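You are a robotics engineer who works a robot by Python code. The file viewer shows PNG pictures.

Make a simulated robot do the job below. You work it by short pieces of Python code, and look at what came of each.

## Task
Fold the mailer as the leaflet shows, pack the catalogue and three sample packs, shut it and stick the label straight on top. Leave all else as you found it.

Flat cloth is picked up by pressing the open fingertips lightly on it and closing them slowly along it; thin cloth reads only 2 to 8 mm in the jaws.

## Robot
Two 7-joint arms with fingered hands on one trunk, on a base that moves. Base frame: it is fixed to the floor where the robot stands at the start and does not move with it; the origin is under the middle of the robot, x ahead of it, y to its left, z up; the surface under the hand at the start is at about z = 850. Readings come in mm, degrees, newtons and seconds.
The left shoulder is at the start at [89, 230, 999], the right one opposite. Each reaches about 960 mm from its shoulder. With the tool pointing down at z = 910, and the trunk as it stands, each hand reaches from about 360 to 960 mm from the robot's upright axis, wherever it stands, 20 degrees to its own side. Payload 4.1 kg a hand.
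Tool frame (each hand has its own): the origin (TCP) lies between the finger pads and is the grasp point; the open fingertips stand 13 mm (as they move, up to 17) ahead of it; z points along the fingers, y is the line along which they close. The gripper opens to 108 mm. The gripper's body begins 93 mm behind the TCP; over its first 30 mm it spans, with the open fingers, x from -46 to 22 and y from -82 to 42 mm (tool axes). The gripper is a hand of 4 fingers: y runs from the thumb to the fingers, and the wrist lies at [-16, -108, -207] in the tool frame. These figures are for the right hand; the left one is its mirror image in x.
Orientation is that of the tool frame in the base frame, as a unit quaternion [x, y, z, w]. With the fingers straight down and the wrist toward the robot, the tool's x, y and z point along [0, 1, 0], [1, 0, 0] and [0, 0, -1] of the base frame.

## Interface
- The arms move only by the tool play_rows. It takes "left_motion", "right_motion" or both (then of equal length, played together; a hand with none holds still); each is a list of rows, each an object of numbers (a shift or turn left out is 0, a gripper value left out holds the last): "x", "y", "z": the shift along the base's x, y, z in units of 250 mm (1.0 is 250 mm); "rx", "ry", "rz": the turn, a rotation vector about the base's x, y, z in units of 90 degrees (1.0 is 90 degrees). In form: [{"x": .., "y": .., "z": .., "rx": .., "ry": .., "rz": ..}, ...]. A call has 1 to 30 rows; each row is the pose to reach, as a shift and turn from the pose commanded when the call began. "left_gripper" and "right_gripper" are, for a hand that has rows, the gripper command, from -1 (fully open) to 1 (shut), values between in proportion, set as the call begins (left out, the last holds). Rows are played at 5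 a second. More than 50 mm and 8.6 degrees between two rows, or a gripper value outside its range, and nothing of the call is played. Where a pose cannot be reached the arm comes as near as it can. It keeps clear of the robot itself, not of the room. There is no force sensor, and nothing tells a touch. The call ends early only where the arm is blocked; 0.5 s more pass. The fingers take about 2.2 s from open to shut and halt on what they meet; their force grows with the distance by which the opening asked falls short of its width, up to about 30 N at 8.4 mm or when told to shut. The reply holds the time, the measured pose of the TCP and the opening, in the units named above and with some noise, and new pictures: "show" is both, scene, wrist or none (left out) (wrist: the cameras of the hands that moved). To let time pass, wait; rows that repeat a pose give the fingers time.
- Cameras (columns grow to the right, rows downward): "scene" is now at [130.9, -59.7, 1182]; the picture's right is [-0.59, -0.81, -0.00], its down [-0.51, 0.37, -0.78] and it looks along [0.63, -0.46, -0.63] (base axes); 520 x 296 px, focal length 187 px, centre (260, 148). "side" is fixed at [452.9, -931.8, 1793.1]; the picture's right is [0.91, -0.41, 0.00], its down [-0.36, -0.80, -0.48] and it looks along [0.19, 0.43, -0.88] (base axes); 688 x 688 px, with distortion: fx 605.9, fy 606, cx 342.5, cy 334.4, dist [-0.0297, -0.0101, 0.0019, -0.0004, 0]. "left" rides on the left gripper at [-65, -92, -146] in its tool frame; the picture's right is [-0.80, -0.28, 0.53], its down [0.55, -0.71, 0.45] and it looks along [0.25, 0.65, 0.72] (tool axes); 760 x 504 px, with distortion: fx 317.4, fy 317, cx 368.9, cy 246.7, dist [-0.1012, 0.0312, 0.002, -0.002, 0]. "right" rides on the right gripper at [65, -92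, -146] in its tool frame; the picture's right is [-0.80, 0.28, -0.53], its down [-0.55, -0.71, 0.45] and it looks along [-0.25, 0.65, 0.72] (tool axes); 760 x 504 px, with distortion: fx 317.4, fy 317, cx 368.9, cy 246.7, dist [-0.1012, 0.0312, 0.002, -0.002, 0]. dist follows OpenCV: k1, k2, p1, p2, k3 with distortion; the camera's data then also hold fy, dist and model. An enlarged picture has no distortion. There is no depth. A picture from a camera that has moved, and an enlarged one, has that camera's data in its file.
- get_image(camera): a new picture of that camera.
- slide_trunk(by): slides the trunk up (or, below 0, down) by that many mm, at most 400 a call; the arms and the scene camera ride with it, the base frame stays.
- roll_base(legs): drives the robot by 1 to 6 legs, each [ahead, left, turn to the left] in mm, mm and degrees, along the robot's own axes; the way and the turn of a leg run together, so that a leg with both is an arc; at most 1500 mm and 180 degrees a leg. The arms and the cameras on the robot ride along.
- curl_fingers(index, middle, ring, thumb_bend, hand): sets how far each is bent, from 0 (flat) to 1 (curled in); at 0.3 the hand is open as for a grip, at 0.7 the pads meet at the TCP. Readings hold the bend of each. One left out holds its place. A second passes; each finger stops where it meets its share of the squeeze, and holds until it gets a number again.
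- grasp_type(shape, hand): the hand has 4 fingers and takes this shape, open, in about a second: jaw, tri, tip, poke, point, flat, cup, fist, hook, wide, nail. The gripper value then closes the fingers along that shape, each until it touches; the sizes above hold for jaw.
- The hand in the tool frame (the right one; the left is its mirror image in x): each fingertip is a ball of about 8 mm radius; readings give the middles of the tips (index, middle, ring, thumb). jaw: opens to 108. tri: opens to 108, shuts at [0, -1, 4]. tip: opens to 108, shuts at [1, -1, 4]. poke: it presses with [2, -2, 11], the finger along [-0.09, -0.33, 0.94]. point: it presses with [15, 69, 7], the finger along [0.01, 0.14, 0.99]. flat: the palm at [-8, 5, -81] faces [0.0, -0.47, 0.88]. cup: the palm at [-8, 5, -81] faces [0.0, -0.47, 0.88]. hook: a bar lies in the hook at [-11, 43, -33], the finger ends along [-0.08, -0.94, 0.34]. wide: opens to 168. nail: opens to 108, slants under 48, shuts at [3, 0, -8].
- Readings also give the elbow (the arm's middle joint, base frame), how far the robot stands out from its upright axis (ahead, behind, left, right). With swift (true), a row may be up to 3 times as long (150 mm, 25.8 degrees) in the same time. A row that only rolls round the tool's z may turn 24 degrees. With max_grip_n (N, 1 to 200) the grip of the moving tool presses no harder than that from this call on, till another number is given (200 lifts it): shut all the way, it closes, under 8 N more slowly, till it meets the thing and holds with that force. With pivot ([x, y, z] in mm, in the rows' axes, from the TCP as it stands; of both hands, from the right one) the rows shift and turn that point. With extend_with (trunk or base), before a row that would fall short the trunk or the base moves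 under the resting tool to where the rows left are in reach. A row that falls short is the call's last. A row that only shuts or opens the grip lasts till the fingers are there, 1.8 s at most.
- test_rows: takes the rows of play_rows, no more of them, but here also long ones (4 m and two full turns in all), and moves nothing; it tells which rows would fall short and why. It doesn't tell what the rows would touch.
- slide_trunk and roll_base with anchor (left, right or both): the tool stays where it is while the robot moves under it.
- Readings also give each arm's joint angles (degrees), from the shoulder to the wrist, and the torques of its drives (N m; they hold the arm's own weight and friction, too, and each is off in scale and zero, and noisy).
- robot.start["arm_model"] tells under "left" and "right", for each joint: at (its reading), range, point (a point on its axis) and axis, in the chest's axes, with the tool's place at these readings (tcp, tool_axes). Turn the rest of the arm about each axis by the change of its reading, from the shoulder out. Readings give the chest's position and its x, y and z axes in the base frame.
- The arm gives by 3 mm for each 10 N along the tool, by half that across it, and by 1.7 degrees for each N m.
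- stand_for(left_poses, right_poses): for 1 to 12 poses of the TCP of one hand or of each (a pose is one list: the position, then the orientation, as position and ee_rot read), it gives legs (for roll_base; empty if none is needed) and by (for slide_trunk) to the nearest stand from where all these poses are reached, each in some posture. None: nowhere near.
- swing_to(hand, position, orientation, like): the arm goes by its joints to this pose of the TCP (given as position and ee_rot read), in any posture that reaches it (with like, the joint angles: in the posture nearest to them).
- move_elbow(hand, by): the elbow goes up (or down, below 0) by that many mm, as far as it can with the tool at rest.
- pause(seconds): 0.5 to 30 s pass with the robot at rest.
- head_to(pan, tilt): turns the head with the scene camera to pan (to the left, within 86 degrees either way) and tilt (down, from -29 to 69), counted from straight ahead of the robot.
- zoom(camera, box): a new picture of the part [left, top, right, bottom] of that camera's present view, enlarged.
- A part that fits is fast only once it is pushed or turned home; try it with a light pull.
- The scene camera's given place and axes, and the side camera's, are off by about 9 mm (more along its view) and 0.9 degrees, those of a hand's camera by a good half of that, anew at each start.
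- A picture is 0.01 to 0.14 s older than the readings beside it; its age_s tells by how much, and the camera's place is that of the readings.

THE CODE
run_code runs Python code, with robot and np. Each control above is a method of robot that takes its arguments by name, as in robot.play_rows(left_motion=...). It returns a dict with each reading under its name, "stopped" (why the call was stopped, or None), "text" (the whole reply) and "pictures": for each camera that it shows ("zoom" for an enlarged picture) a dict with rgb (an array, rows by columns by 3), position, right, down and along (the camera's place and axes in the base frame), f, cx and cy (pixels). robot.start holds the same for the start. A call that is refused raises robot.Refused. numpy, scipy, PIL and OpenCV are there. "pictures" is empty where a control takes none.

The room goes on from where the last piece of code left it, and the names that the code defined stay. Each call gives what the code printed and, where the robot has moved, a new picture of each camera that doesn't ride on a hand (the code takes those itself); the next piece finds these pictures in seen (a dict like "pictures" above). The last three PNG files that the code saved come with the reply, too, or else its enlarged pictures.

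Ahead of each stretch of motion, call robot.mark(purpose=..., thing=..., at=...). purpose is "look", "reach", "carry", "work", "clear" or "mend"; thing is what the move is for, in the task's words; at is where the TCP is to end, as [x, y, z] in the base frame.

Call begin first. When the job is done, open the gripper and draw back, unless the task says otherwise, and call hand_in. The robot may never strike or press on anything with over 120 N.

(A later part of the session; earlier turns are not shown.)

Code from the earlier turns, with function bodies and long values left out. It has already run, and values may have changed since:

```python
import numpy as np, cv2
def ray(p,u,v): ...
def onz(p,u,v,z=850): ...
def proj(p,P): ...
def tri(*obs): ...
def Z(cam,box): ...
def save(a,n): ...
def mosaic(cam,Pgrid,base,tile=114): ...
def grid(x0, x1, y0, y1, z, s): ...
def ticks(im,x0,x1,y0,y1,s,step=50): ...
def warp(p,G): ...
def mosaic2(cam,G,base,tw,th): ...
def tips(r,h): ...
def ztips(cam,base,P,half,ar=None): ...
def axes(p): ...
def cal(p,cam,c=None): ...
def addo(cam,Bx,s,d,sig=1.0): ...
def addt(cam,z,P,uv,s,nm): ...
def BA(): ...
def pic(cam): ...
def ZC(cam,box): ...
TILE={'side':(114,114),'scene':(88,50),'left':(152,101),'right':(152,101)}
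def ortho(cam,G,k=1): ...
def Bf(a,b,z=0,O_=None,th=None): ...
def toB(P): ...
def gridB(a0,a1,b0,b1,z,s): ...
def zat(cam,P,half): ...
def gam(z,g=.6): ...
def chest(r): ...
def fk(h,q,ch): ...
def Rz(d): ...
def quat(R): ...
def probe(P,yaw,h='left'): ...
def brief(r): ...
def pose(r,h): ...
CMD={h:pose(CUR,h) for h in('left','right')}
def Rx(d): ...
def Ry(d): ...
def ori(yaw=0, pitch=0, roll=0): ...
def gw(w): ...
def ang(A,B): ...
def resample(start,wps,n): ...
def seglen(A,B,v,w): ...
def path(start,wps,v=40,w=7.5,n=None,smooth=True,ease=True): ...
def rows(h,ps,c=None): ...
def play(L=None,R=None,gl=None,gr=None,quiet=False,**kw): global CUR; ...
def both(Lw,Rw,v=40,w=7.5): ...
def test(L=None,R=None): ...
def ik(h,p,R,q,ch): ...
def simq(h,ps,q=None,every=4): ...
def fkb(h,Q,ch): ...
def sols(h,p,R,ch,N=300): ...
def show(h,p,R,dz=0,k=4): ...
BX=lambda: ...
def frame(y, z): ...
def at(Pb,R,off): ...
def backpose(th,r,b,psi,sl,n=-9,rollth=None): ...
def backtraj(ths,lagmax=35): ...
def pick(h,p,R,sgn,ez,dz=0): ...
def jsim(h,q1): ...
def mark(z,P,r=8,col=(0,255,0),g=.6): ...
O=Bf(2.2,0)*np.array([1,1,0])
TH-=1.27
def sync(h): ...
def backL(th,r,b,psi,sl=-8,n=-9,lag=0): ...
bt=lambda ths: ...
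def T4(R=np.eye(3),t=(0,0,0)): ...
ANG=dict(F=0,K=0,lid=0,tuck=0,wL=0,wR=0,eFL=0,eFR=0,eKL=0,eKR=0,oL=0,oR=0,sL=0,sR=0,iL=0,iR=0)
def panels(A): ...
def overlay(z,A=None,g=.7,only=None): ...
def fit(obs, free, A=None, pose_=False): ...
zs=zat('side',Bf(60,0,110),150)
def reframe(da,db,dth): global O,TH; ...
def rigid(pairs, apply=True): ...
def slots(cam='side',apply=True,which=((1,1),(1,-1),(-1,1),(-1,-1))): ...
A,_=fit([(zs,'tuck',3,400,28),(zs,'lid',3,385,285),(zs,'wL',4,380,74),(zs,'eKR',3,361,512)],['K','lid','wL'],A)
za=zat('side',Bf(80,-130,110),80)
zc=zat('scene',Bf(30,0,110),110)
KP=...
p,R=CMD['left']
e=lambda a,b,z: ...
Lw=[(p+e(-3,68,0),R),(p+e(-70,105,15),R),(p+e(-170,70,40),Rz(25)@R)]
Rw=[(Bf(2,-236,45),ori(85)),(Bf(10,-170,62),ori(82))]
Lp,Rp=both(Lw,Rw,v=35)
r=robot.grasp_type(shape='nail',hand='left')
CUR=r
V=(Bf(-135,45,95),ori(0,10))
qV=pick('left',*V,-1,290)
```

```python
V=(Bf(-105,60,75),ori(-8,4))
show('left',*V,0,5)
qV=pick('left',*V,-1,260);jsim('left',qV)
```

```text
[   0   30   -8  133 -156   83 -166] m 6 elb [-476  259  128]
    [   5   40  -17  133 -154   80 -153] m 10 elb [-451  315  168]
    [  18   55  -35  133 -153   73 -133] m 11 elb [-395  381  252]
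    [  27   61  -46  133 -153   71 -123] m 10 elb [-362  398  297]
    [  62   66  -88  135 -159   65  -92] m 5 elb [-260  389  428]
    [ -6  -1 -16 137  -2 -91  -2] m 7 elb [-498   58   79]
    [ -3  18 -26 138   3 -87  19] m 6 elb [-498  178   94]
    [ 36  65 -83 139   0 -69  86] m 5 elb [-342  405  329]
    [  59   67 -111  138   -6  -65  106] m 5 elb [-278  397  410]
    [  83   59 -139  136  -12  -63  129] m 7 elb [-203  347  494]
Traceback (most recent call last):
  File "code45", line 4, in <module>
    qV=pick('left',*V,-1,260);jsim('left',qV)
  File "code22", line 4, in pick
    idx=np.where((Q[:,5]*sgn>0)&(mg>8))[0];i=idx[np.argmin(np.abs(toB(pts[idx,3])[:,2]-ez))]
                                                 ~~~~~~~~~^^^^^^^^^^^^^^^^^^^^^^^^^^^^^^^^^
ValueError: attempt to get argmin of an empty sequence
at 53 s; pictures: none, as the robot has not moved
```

```python
def pick(h,p,R,sgn,ez,dz=0,mm=8):
    c,M=chest(CUR);Q,mg,pts=sols(h,p,R,(c+[0,0,dz],M),900)
    idx=np.where((Q[:,5]*sgn>0)&(mg>mm))[0];i=idx[np.argmin(np.abs(toB(pts[idx,3])[:,2]-ez))]
    print('pick',np.round(Q[i]),'m',int(mg[i]),'elb',np.round(toB(pts[i,3])));return Q[i]
V=(Bf(-100,45,55),ori(0,4))
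qV=pick('left',*V,-1,280,mm=5);jsim('left',qV)
T=[at((-77-80*np.cos(np.radians(t)),40,8+72*np.sin(np.radians(t))),ori(0,np.interp(t,[0,60,140],[12,4,0])),[4,-30,0]) for t in range(0,141,10)]
simq('left',path(V,[T[0]])+T,qV,2)
```

```text
pick [ 32.  57. -80. 136.  -2. -79.  89.] m 7 elb [-338.  378.  279.]
tcp [-125.  213.  303.] wr [-274.  394.  304.] el [-603.  376.  255.]
tcp [-63. 193. 322.] wr [-239.  344.  290.] el [-568.  379.  245.]
tcp [-12. 177. 317.] wr [-212.  293.  281.] el [-532.  381.  238.]
tcp [ 23. 156. 285.] wr [-195.  242.  275.] el [-497.  382.  236.]
tcp [ 35. 126. 234.] wr [-186.  194.  270.] el [-462.  382.  237.]
tcp [ 22.  91. 177.] wr [-186.  150.  267.] el [-429.  382.  242.]
tcp [-11.  60. 126.] wr [-193.  113.  263.] el [-397.  381.  251.]
tcp [-55.  42.  84.] wr [-206.   83.  259.] el [-366.  379.  264.]
tcp [-100.   45.   55.] wr [-222.   61.  254.] el [-338.  378.  279.]
left 1 [ 23  54 -84 131 -23 -76  93] e 0 elbB [-381.  368.  240.] wrB [-277.   52.  194.]
left 3 [ 24  55 -84 133 -19 -77  92] e 0 elbB [-375.  370.  246.] wrB [-271.   52.  209.]
left 5 [ 28  55 -82 136 -12 -80  90] e 0 elbB [-356.  372.  259.] wrB [-253.   52.  238.]
left 7 [ 32  56 -79 137  -3 -81  88] e 0 elbB [-334.  372.  273.] wrB [-226.   52.  262.]
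left 9 [ 36  56 -77 136   5 -81  87] e 0 elbB [-313.  369.  287.] wrB [-195.   52.  277.]
left 11 [ 39  55 -76 133  10 -79  86] e 0 elbB [-296.  365.  295.] wrB [-164.   52.  283.]
left 13 [ 42  54 -75 128  14 -77  84] e 0 elbB [-281.  357.  299.] wrB [-133.   52.  280.]
left 15 [ 43  52 -75 123  16 -74  83] e 0 elbB [-270.  349.  298.] wrB [-106.   52.  270.]
left 16 [ 43  51 -75 120  17 -72  82] e 0 elbB [-266.  344.  296.] wrB [-94.  52. 261.]
at 53 s; pictures: none, as the robot has not moved
```

```python
def jsim(h,q1,n=9):
    q0=np.array(CUR[h+'_joint angles']);Q=q0+np.linspace(0,1,n)[:,None]*(q1-q0)
    p,R,pts,_=fkb(h,Q,chest(CUR));ft=np.array(CUR[h+'_fingertips'])
    for i in range(n): print('idx',np.round(toB(p[i]+R[i]@ft[0])),'th',np.round(toB(p[i]+R[i]@ft[3])),'wr',np.round(toB(pts[i,5])),'el',np.round(toB(pts[i,3])))
jsim('left',qV,13)
```

```text
idx [-73. 217. 271.] th [-180.  204.  331.] wr [-274.  394.  304.] el [-603.  376.  255.]
idx [-38. 194. 277.] th [-129.  196.  359.] wr [-250.  361.  294.] el [-580.  378.  248.]
idx [ -9. 171. 277.] th [-81. 198. 372.] wr [-229.  327.  287.] el [-556.  380.  242.]
idx [ 14. 146. 271.] th [-38. 202. 367.] wr [-212.  293.  281.] el [-532.  381.  238.]
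idx [ 31. 120. 260.] th [ -3. 205. 342.] wr [-200.  259.  277.] el [-508.  382.  236.]
idx [ 42.  93. 244.] th [ 20. 199. 301.] wr [-191.  226.  273.] el [-485.  382.  236.]
idx [ 48.  67. 224.] th [ 27. 185. 250.] wr [-186.  194.  270.] el [-462.  382.  237.]
idx [ 47.  44. 200.] th [ 17. 163. 197.] wr [-185.  164.  268.] el [-440.  382.  240.]
idx [ 40.  27. 172.] th [ -8. 137. 148.] wr [-188.  137.  265.] el [-418.  382.  245.]
idx [ 28.  16. 142.] th [-44. 109. 109.] wr [-193.  113.  263.] el [-397.  381.  251.]
idx [ 11.  14. 111.] th [-85.  84.  80.] wr [-201.   92.  260.] el [-376.  380.  259.]
idx [-12.  23.  82.] th [-126.   64.   61.] wr [-211.   75.  257.] el [-357.  379.  269.]
idx [-39.  44.  57.] th [-161.   52.   49.] wr [-222.   61.  254.] el [-338.  378.  279.]
at 53 s; pictures: none, as the robot has not moved
```

```python
r=robot.swing_to(hand='left',position=V[0].tolist(),orientation=quat(V[1]),like=qV.tolist());CUR=r;brief(r)
CMD['left']=V
hold=(Bf(14,-66,12),ori(80))
Lp,Rp=both([(Bf(-136,42,38),ori(0,8))],[(Bf(12,-100,80),ori(80)),(Bf(14,-68,32),ori(80)),hold],v=24);test(Lp,Rp)
r=play(Lp,Rp,gl=gw(40))
print(r['left_fingertips'],r['left_bend'],toB(tips(r,'left')),toB(tips(r,'right')))
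tl=tips(r,'left')
save(mark(zat('left',tl[3],110),tl[3:]),'a.png');save(mark(zat('side',tl[3]+[20,0,15],50),tl[[0,3]]),'b.png')
```

```text
t 58.3 stopped None
left [695.7, 2.6, 904.9] B [-100.5   45.8   54.9] w 105.3 nail q [28.7, 56.3, -76.4, 136.1, -2.3, -78.7, 85.7] elb [611.1, 407.9, 1120.3]
right [696.8, -242.5, 1013.2] B [   6.6 -174.7  163.2] w 26.4 jaw q [66.1, 55.0, -76.6, 123.3, 70.8, -45.0, 8.0] elb [413.8, -584.7, 1271.3]
every row is in reach
left fingertips at the last pose, as now bent (base frame): [[717.0, -12.0, 894.0], [656.0, 28.0, 938.0], [660.0, 46.0, 946.0], [611.0, 47.0, 878.0]]
right fingertips at the last pose, as now bent (base frame): [[756.0, -125.0, 857.0], [770.0, -136.0, 857.0], [784.0, -146.0, 861.0], [738.0, -165.0, 858.0]]
t 60.8 stopped None
left [660.0, 14.5, 888.2] B [-137.8   41.1   38.2] w 39.2 nail q [22.1, 55.8, -80.0, 136.4, -15.9, -78.5, 88.1] elb [576.8, 421.6, 1101.3]
right [750.1, -146.3, 865.0] B [ 13.  -64.9  15. ] w 27.0 jaw q [56.7, 32.0, -81.7, 101.1, 52.6, -41.4, 12.5] elb [469.2, -487.7, 1151.4]
left joints allow a turn about the tool's z of: [110.0, -80.0]|right joints allow a turn about the tool's z of: [120.0, -180.0]
left err [-1.8 -0.9  0.2] 0.4
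right err [-1.   1.1  3. ] 0.3
[[-1.5, 27.4, -7.1], [9.9, -3.9, -50.5], [26.8, -7.3, -58.8], [1.6, -28.1, -9.3]] [0.61, 0.93, 0.95, 0.28] [[-111.7   39.4   49. ]
 [-148.6   50.9   87.7]
 [-153.    67.8   95.5]
 [-166.9   42.9   43.5]] [[  7.9 -43.2  11. ]
 [ 26.7 -46.2  11. ]
 [ 43.1 -48.6  15.8]
 [ 10.4 -86.8  11.7]]
at 61 s; pictures: scene, side, a.png, b.png
```

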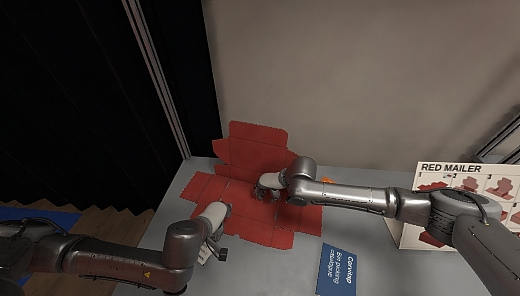

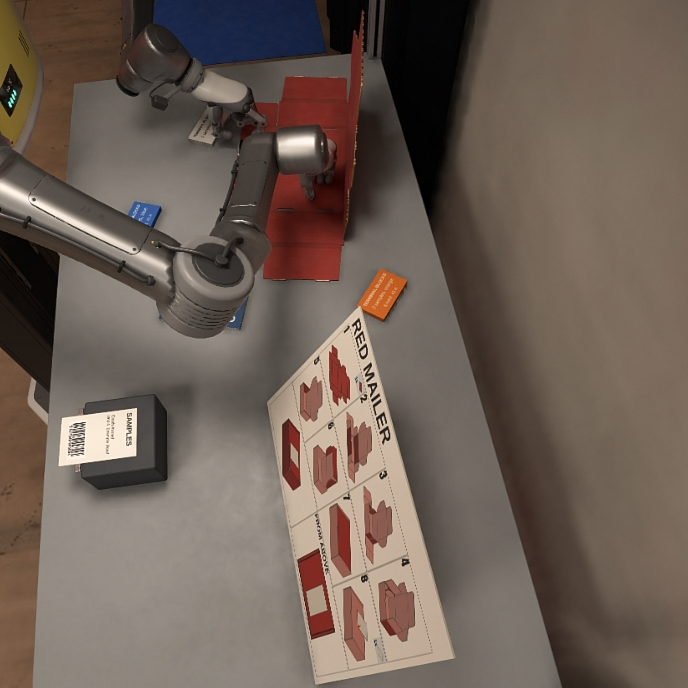

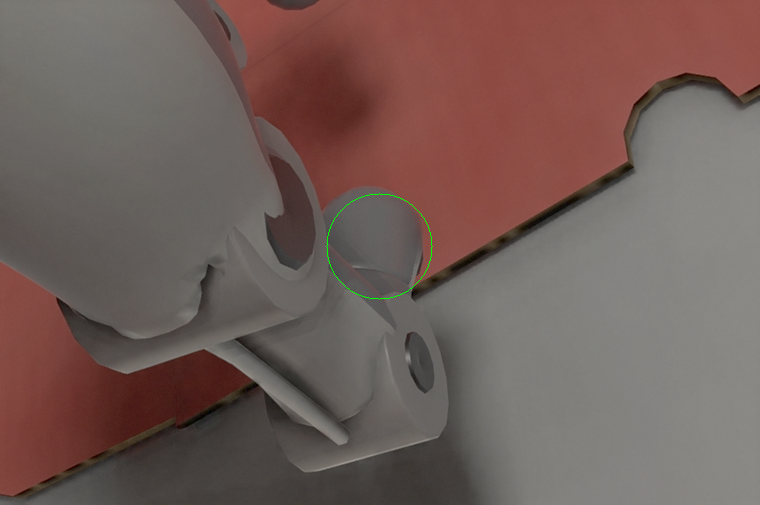

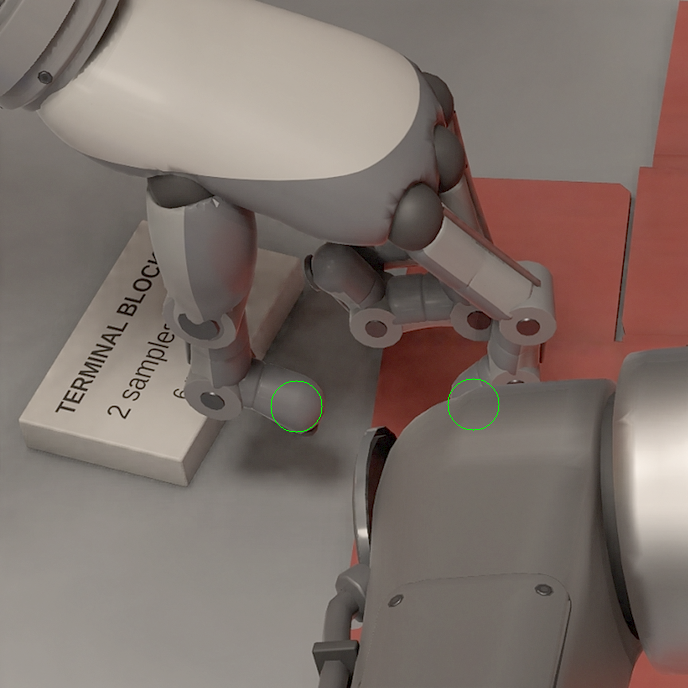

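```python
zs=zat('side',tl[3]+[20,0,15],50);zl=zat('left',tl[3],110);p,R=pose(CUR,'left')
X,er=tri((zs,212,400),(zl,421,362));print('IP',(X-p)@R,toB(X),er)
za=zat('side',tl[3],16);save(mark(za,tl[3:]),'a.png')
zc=zat('scene',tl[3],22);save(cv2.resize(mark(zc,tl[3:]),None,fx=2,fy=2),'b.png')
zr=zat('right',tl[3],100);save(mark(zr,tl[3:]),'c.png')
```

```text
IP [ -4.6 -50.3 -20.3] [-190.5   36.7   51.4] [0.3, 0.3]
at 61 s; pictures: a.png, b.png, c.png
```

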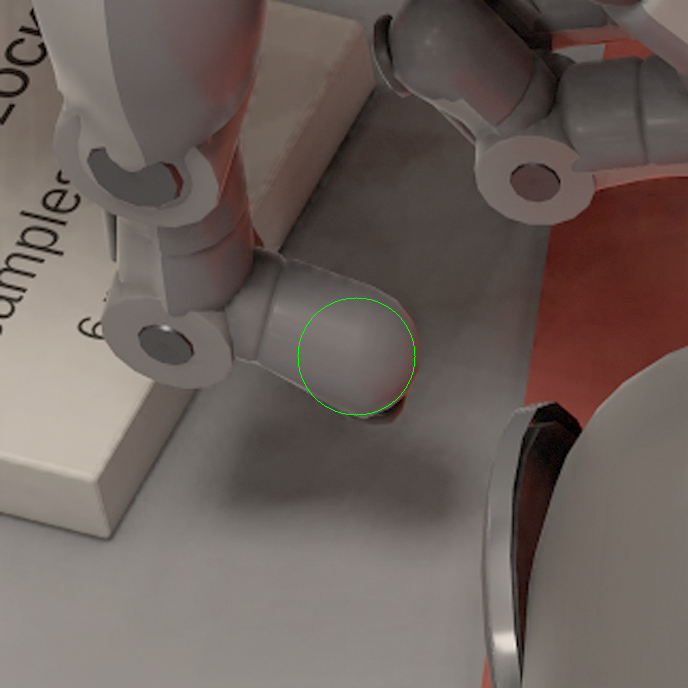

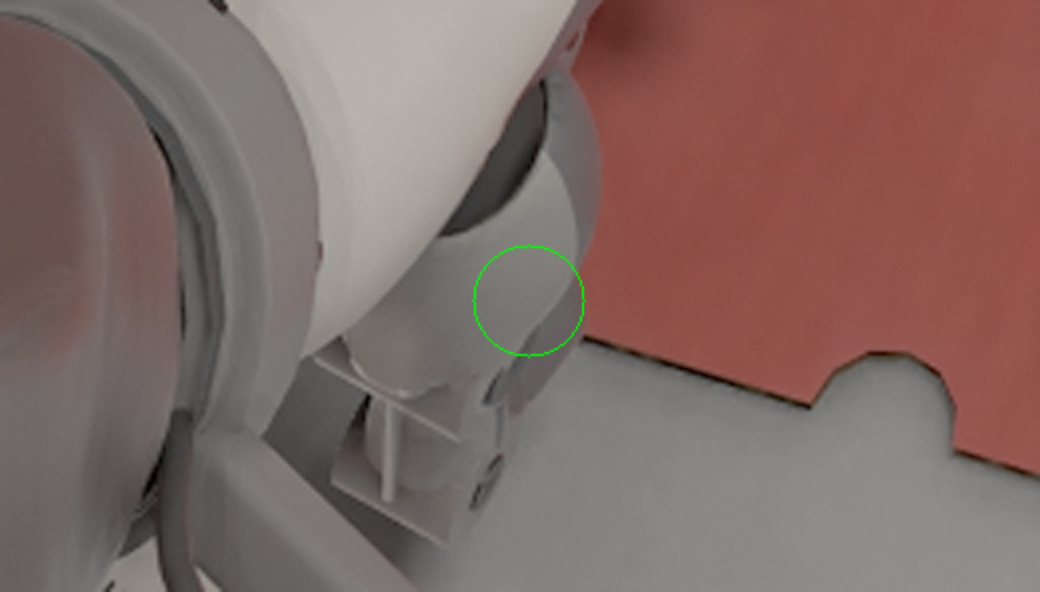

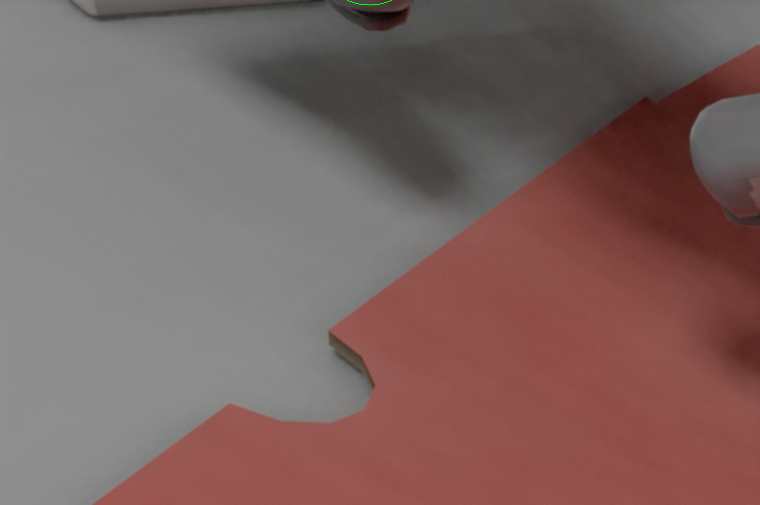

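```python
THL=np.array(CUR['left_fingertips'][3])
def off(h):
    p,R=pose(CUR,h);return p-CMD[h][0]
OL=off('left')
def thL(a,b,z,pitch=9,yaw=0):
    p,R=at((a,b,z),ori(yaw,pitch),THL);return p-OL,R
w=thL(-166,42,11)
r=play(L=path(CMD['left'],[w],v=14))
tl=tips(r,'left');print(toB(tl),r['left_fingertips'])
save(mark(zat('right',tl[3],64),tl[3:]),'a.png');save(mark(zat('side',tl[3],20),tl[3:]),'b.png')
```

```text
t 61.8 stopped None
left [662.2, 13.9, 855.7] B [-135.6   41.5    5.7] w 39.2 nail q [19.5, 54.1, -80.2, 130.7, -20.1, -74.3, 89.5] elb [565.4, 423.0, 1085.6]
right [750.1, -146.3, 864.9] B [ 13.  -64.9  14.9] w 26.4 jaw q [56.8, 32.0, -81.7, 101.1, 52.6, -41.6, 12.6] elb [470.3, -485.3, 1150.8]
left joints allow a turn about the tool's z of: [350.0, -90.0]
left err [-0.6  0.2 -0.3] 0.2
[[-109.6   39.9   17. ]
 [-147.2   51.3   55. ]
 [-151.9   68.1   62.7]
 [-164.8   43.1   10.5]] [[-1.5, 27.4, -7.1], [9.9, -3.9, -50.5], [26.8, -7.3, -58.8], [1.6, -28.1, -9.3]]
at 62 s; pictures: scene, side, a.png, b.png
```

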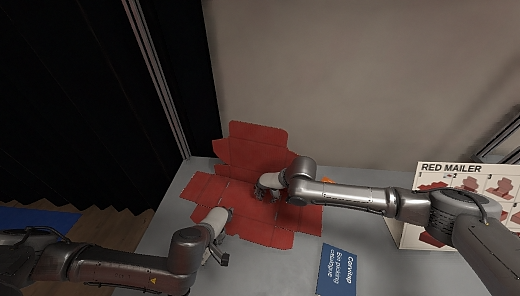

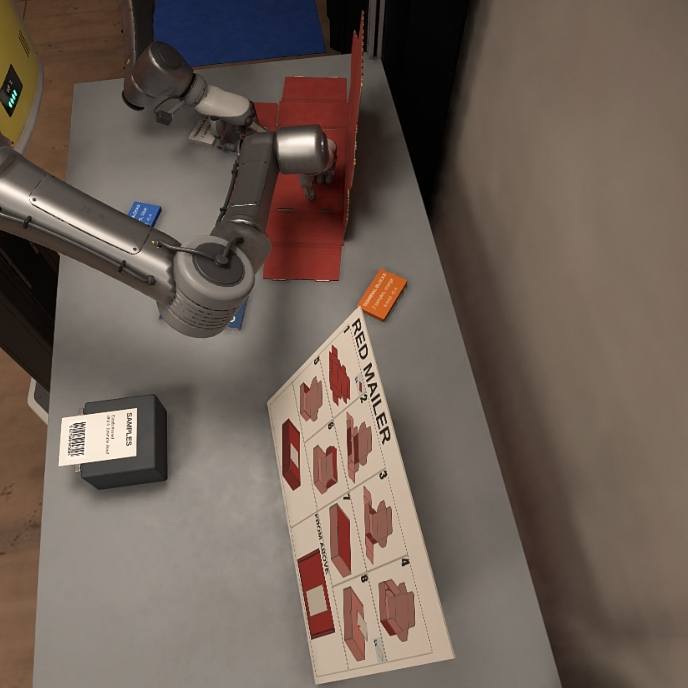

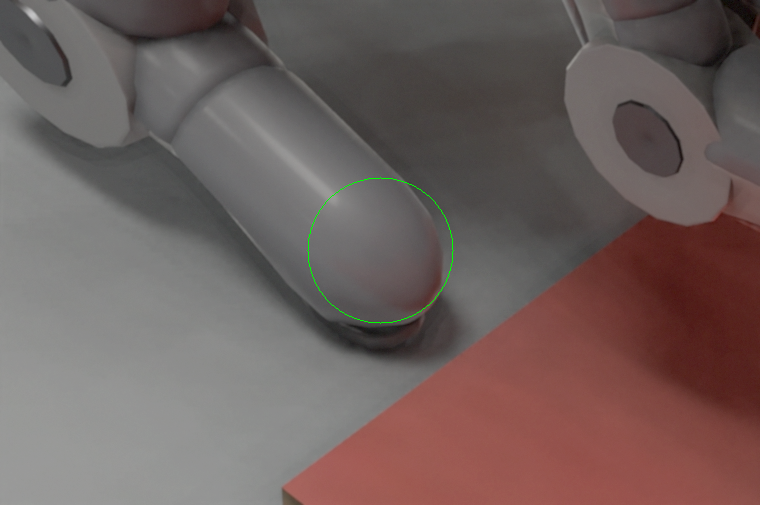

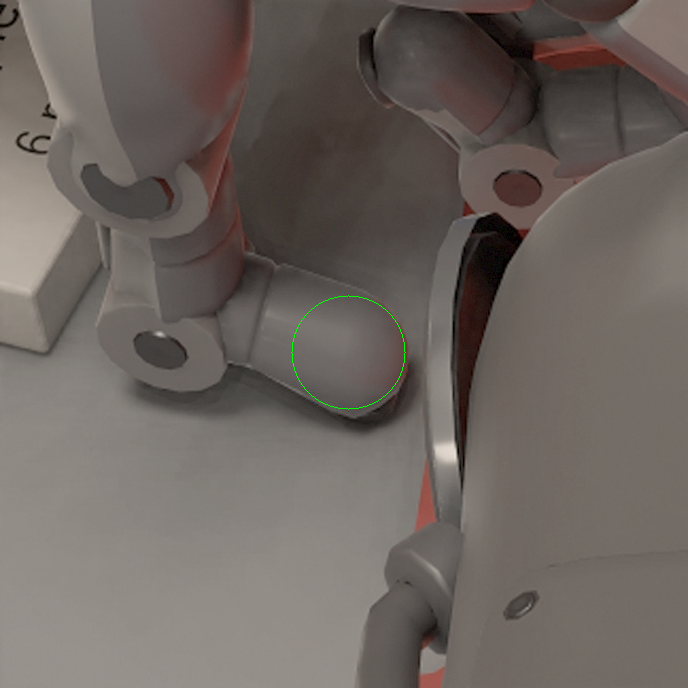

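```python
robot.mark(purpose='work',thing='mailer front wall',at=thL(-30,42,55)[0].tolist())
r=play(L=[thL(-165,42,9),thL(-163,42,7.8)],quiet=True);print(toB(tips(r,'left'))[3],r['left_fingertips'][3])
r=play(L=[thL(a,42,7.8) for a in(-161,-159,-157,-155,-153)],quiet=True)
tl=tips(r,'left');print(toB(tl),r['left_fingertips'],toB(r['right_position']))
save(mark(zat('right',tl[3],64),tl[3:]),'a.png');save(mark(zat('left',tl[3],100),tl[3:]),'b.png')
```

```text
left err [-0.1 -1.8  1.5] 0.2
[-161.3   41.2    9.2] [1.6, -28.1, -9.3]
left err [-2.2 -0.1  2.7] 0.5
[[ -98.2   39.6   16.6]
 [-135.5   51.2   54.9]
 [-140.    68.1   62.6]
 [-157.1   43.4    9.4]] [[-1.5, 27.4, -7.1], [9.9, -3.9, -50.5], [26.8, -7.3, -58.8], [2.1, -32.0, -8.7]] [ 13.9 -65.7  16. ]
at 64 s; pictures: scene, side, a.png, b.png
```

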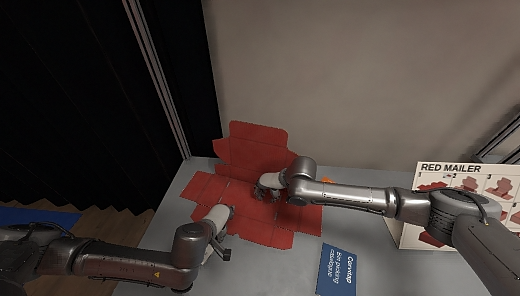

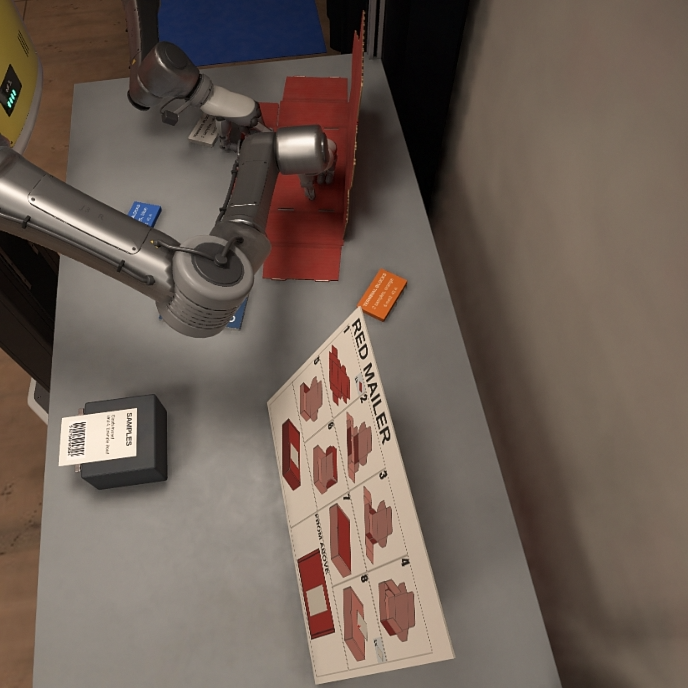

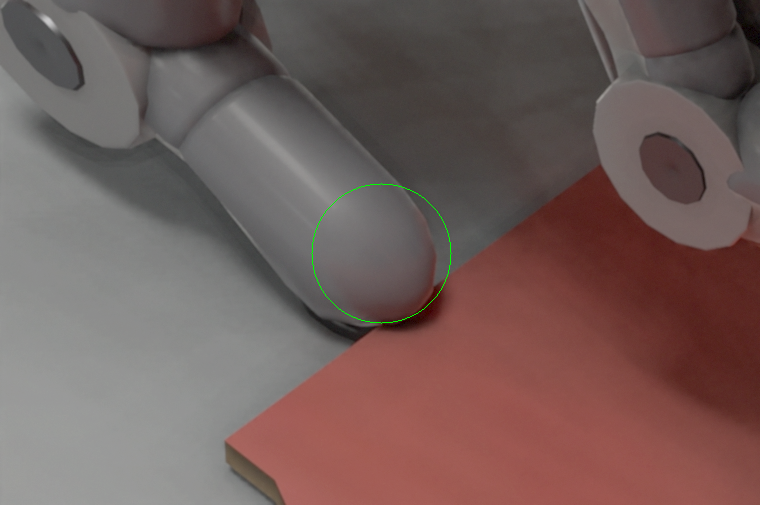

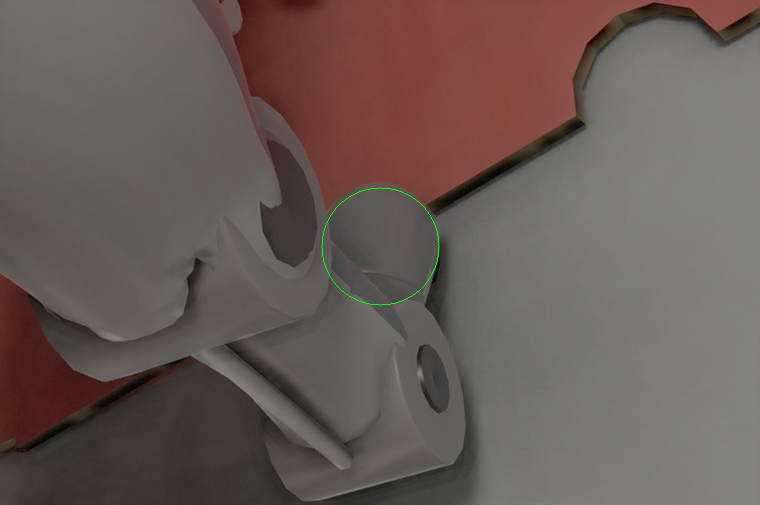

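```python
def arcF(t,r=76.3,n=7.5):
    t=np.radians(t);return (-76.7-r*np.cos(t)+n*np.sin(t)*ROT,1.8+r*np.sin(t)+n*(np.cos(t) if ROT else 1))
ROT=0
ps=[]
for t in(0,1.5,3.5,6,9,12):
    a,z=arcF(t);ps.append(thL(a,42,z))
r=play(L=ps,quiet=True)
tl=tips(r,'left');print(toB(tl),r['left_fingertips'],toB(r['right_position']))
save(mark(zat('right',tl[3],90),tl[3:]),'a.png');save(mark(zat('left',tl[3],130),tl[3:]),'b.png')
```

```text
left err [ 1.  -0.8  0.5] 0.1
[[ -93.4   38.9   32. ]
 [-131.1   50.4   70. ]
 [-135.7   67.3   77.6]
 [-149.2   41.7   25.6]] [[-1.5, 27.4, -7.1], [9.9, -3.9, -50.5], [26.8, -7.3, -58.8], [1.2, -28.8, -9.6]] [ 14.8 -64.6  16.2]
at 66 s; pictures: scene, side, a.png, b.png
```

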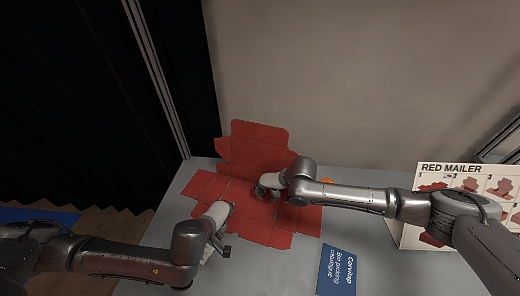

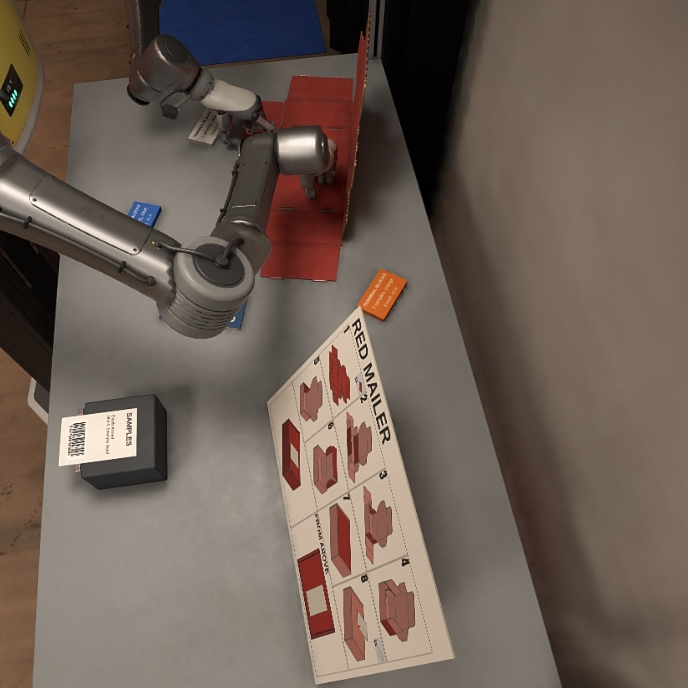

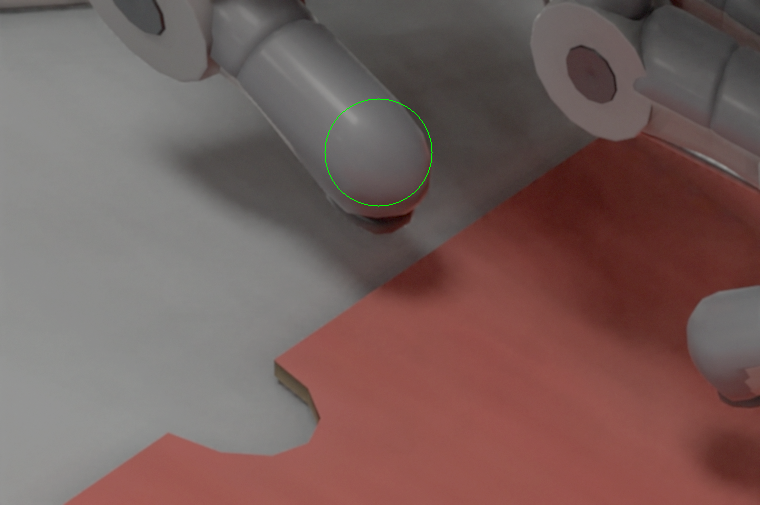

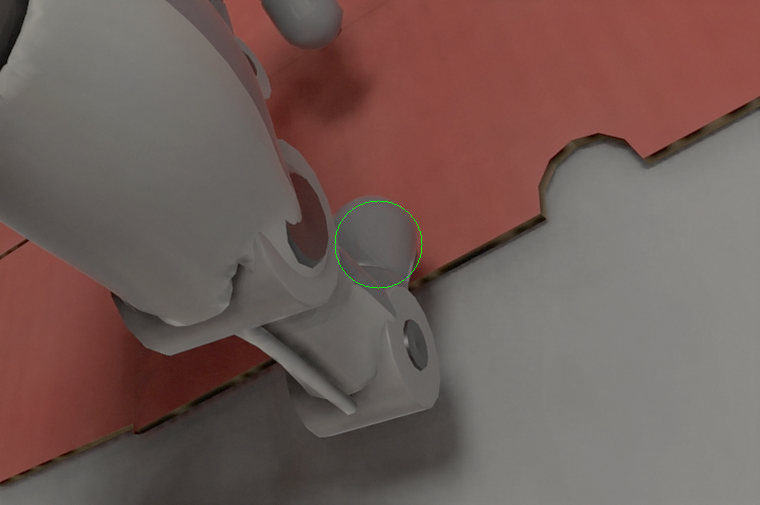

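```python
za=zat('right',tl[3],50);zb=zat('side',tl[3],14)
tr=tips(CUR,'right')
zc=zat('side',tr[3]+[0,0,5],16)
save(np.hstack([cv2.resize(mark(za,tl[3:],g=.5),(1037,688)),mark(zb,tl[3:],g=.5)]),'a.png')
zd=zat('right',tr[3],70);zf=zat('left',tr[0],60)
save(np.hstack([mark(zd,tr[3:],g=.5),mark(zf,tr[:3],g=.5)]),'b.png')
BB=(-200,150,-320,320)
save(ticks(ortho('side',gridB(*BB,3,2)),*BB,2,50),'c.png')
```

```text
at 66 s; pictures: a.png, b.png, c.png
```

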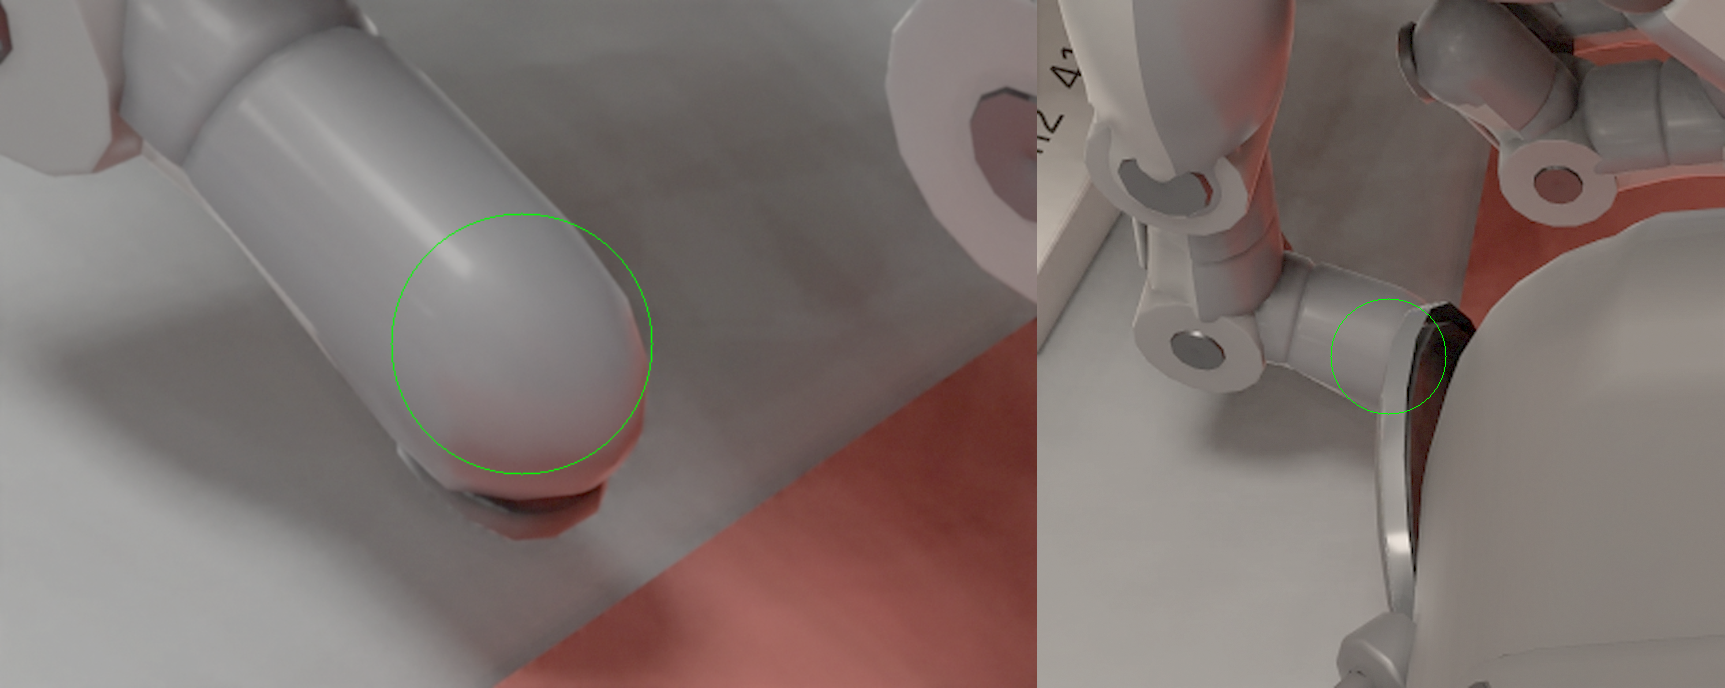

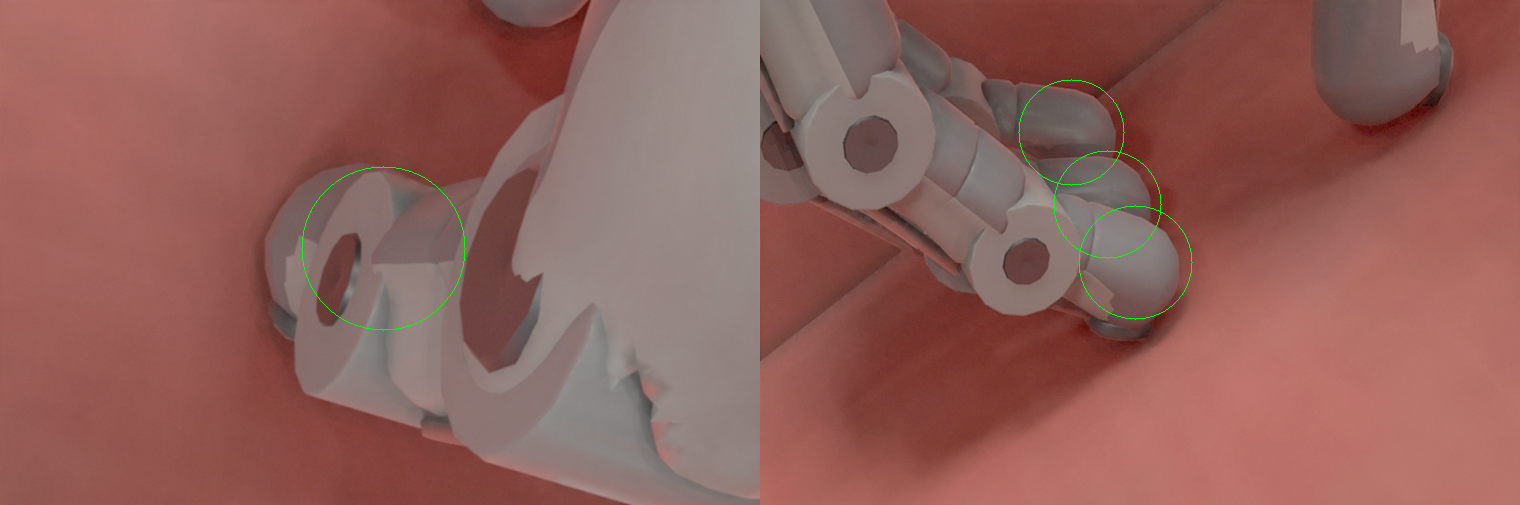

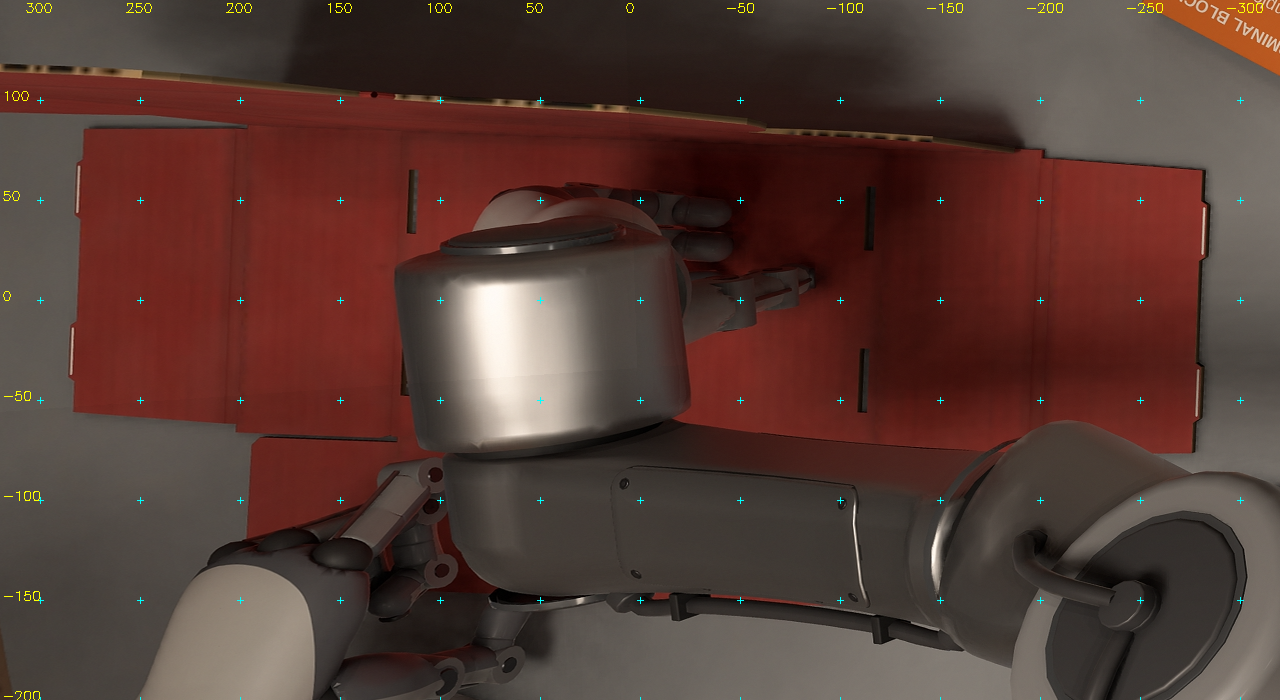

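```python
def slots(cam='side',apply=True,which=((1,1),(1,-1),(-1,1),(-1,-1))):
    pr=[]
    for sa,sb in which:
        a0,b0=40.3*sa,114.3*sb;s=4
        z=zat(cam,Bf(a0,b0,3),TILE[cam][0]/2);g=grid(a0-35,a0+35,b0-16,b0+16,3,s)
        im=warp(z,Bf(g[...,0],g[...,1],g[...,2])).astype(float)
        red=(im[...,0]-im[...,1])/(im[...,0]+im[...,1]+1);m=(red<0.6*np.median(red)).astype(np.uint8)
        n,lab,st,ce=cv2.connectedComponentsWithStats(m)
        c=[i for i in range(1,n) if 27*s<st[i,3]<36*s and st[i,2]<9*s]
        if c:
            i=c[0];pr.append(((a0,b0),(a0+35-(st[i,1]+st[i,3]/2)/s,b0+16-(st[i,0]+st[i,2]/2)/s)))
    print(len(pr),'slots',np.round([p[1] for p in pr],1).tolist());
    if len(pr)>1: rigid(pr,apply)
slots()
V=(Bf(-172,-42,35),ori(0,21));show('left',*V,0,3)
robot.mark(purpose='mend',thing='mailer front wall, second try',at=V[0].tolist())
Lp=path(CMD['left'],[(Bf(-150,20,42),ori(0,13)),V],v=30);simq('left',Lp);test(L=Lp)
play(L=Lp,R=[(CMD['right'][0]+[0,0,-2],CMD['right'][1])])
r=robot.grasp_type(shape='poke',hand='left');CUR=r;print(r['left_fingertips'],r['left_bend'],toB(tips(r,'left')))
tl=tips(r,'left');save(mark(zat('left',tl[0],130),tl[:1]),'a.png');save(mark(zat('side',tl[0]+[0,0,20],45),tl),'b.png')
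```

```text
3 slots [[49.4, 113.4], [41.2, -114.8], [-40.0, -112.0]]
da,db [4.8 0.8] dth -2.14 res [[-0.0, 0.1], [-0.3, -0.2], [0.4, 0.1]]
    [-20  19 -50 129 -41 -57  46] m 14 elb [-631  133  113]
    [ 11  42 -82 130 -42 -81  84] m 13 elb [-452  291  166]
    [  65   32 -140  134  -21 -109  140] m 6 elb [-168  223  327]
left 3 [ 15  43 -87 130 -41 -83  88] e 0 elbB [-428.  298.  177.] wrB [-347.  -26.  189.]
every row is in reach
left fingertips at the last pose, as now bent (base frame): [[620.0, -52.0, 902.0], [585.0, -21.0, 931.0], [587.0, -4.0, 938.0], [574.0, -26.0, 883.0]]
t 67.3 stopped None
left [599.1, -38.4, 886.5] B [-173.3  -40.2   36.5] w 39.3 nail q [15.3, 43.4, -86.9, 130.9, -41.2, -83.4, 88.6] elb [527.7, 384.3, 1028.7]
right [751.8, -146.4, 866.6] B [ 12.1 -64.6  16.6] w 25.8 jaw q [56.8, 31.9, -81.7, 100.7, 52.8, -41.2, 12.1] elb [469.2, -483.3, 1151.6]
left joints allow a turn about the tool's z of: [140.0, -90.0]|right joints allow a turn about the tool's z of: [110.0, -180.0]
left err [-1.3  1.8  1.5] 0.3
right err [0.5 1.8 6.6] 0.1
[[-2.2, 6.2, 5.3], [10.1, -4.2, -47.3], [27.0, -6.9, -55.8], [-7.0, -0.1, -42.9]] [0.69, 0.91, 0.93, 1.0] [[-165.6  -42.7   34. ]
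 [-194.3  -30.6   79.3]
 [-199.9  -13.8   86.3]
 [-188.8  -47.7   76.7]]
at 69 s; pictures: scene, side, a.png, b.png
```

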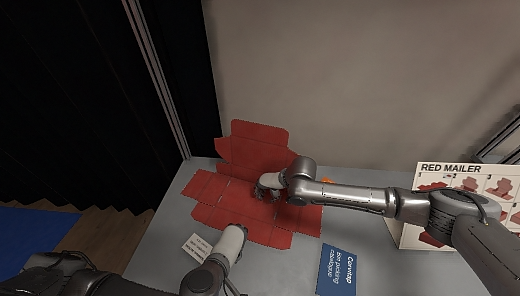

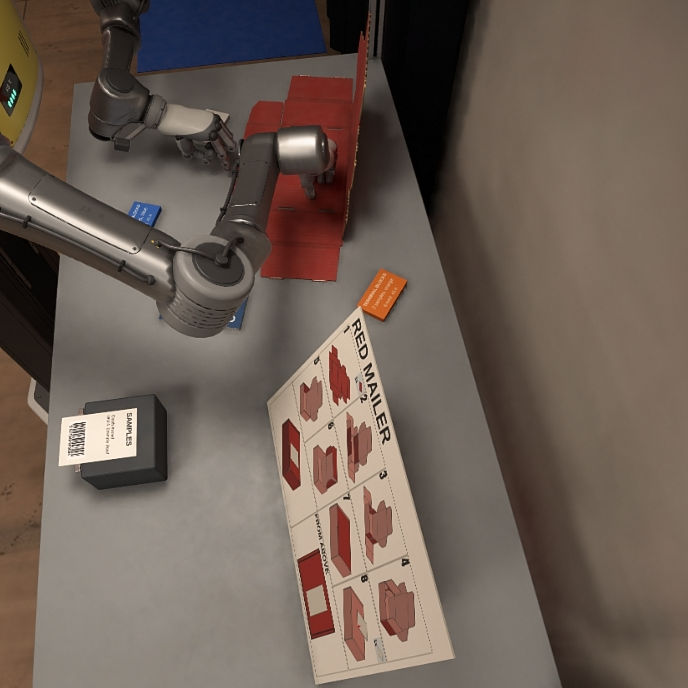

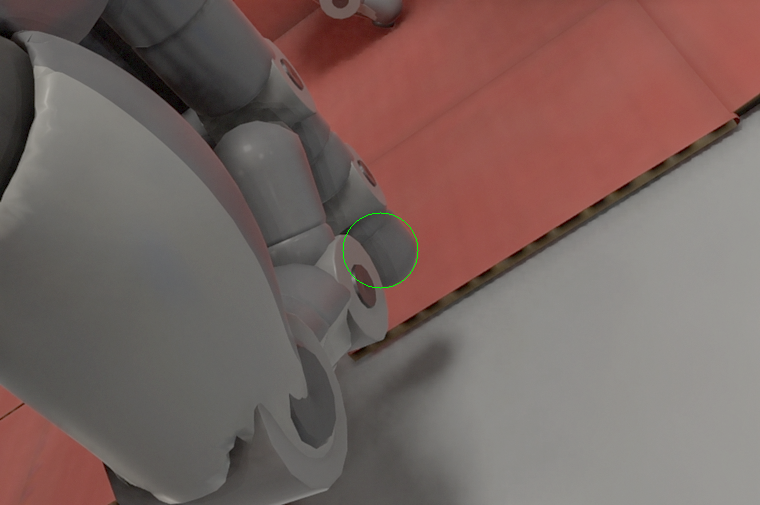

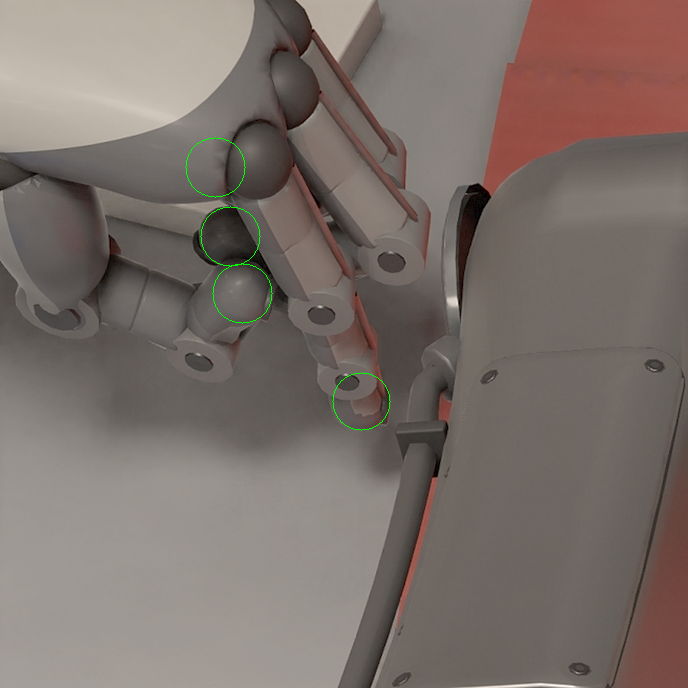

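```python
zs=zat('side',tl[0]+[0,0,20],45);zl=zat('left',tl[0],130);p,R=pose(CUR,'left')
for n,a,b in[('DIP',(347,381),(368,173)),('PIP',(321,314),(293,73)),('thIP',(197,362),(364,284))]:
    X,er=tri((zs,*a),(zl,*b));print(n,(X-p)@R,toB(X),er)
o,d=ray(zs,392,261);o=(o-p)@R;d=d@R;X=o+d*(2-o[0])/d[0];print('midPIP',X,toB(p+R@X))
print('edge by left cam',toB(onz(zl,600,195,853)),toB(onz(zl,420,310,853)))
save(mark(zat('side',tl[0]+[0,0,5],14),tl[:1],g=.5),'a.png')
```

```text
DIP [-11.6  12.7 -10.5] [-165.2  -52.2   51.1] [0.4, 0.4]
PIP [-15.   21.  -36.6] [-166.8  -55.7   78.3] [0.5, 0.5]
thIP [-12.2 -21.4 -29.3] [-203.8  -52.9   56.3] [0.0, 0.0]
midPIP [  2.   37.5 -33.7] [-150.5  -38.6   81.6]
edge by left cam [-149.9  -83.8    3. ] [-150.8  -32.4    3. ]
at 69 s; pictures: a.png
```

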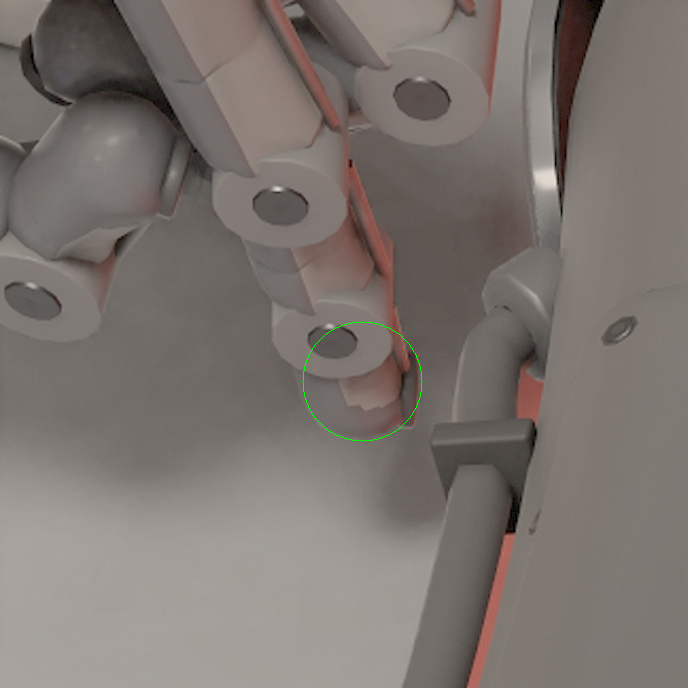

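```python
IXL=np.array(CUR['left_fingertips'][0]);OL=off('left');print(OL)
def ixL(a,b,z,pitch=24,yaw=0):
    p,R=at((a,b,z),ori(yaw,pitch),IXL);return p-OL,R
robot.mark(purpose='work',thing='mailer front wall',at=ixL(-35,-10,55)[0].tolist())
r=play(L=[ixL(-167,-46,22,22.5),ixL(-166,-48,12),ixL(-164,-48,8.3),ixL(-161,-48,8),ixL(-158,-48,8),ixL(-155.5,-48,8)],quiet=True)
tl=tips(r,'left');print(toB(tl[0]),r['left_fingertips'][0],IXL,toB(r['right_position']))
save(mark(zat('side',tl[0]+[0,0,5],16),tl[:1],g=.5),'a.png');save(mark(zat('left',tl[0],64),tl[:1]),'b.png')
```

```text
[-0.5  1.9  1.7]
left err [0.1 0.8 0.8] 0.1
[-161.4  -49.6    6. ] [-3.2, -0.9, 3.3] [-2.2  6.2  5.3] [ 12.8 -64.9  15.9]
at 71 s; pictures: scene, side, a.png, b.png
```

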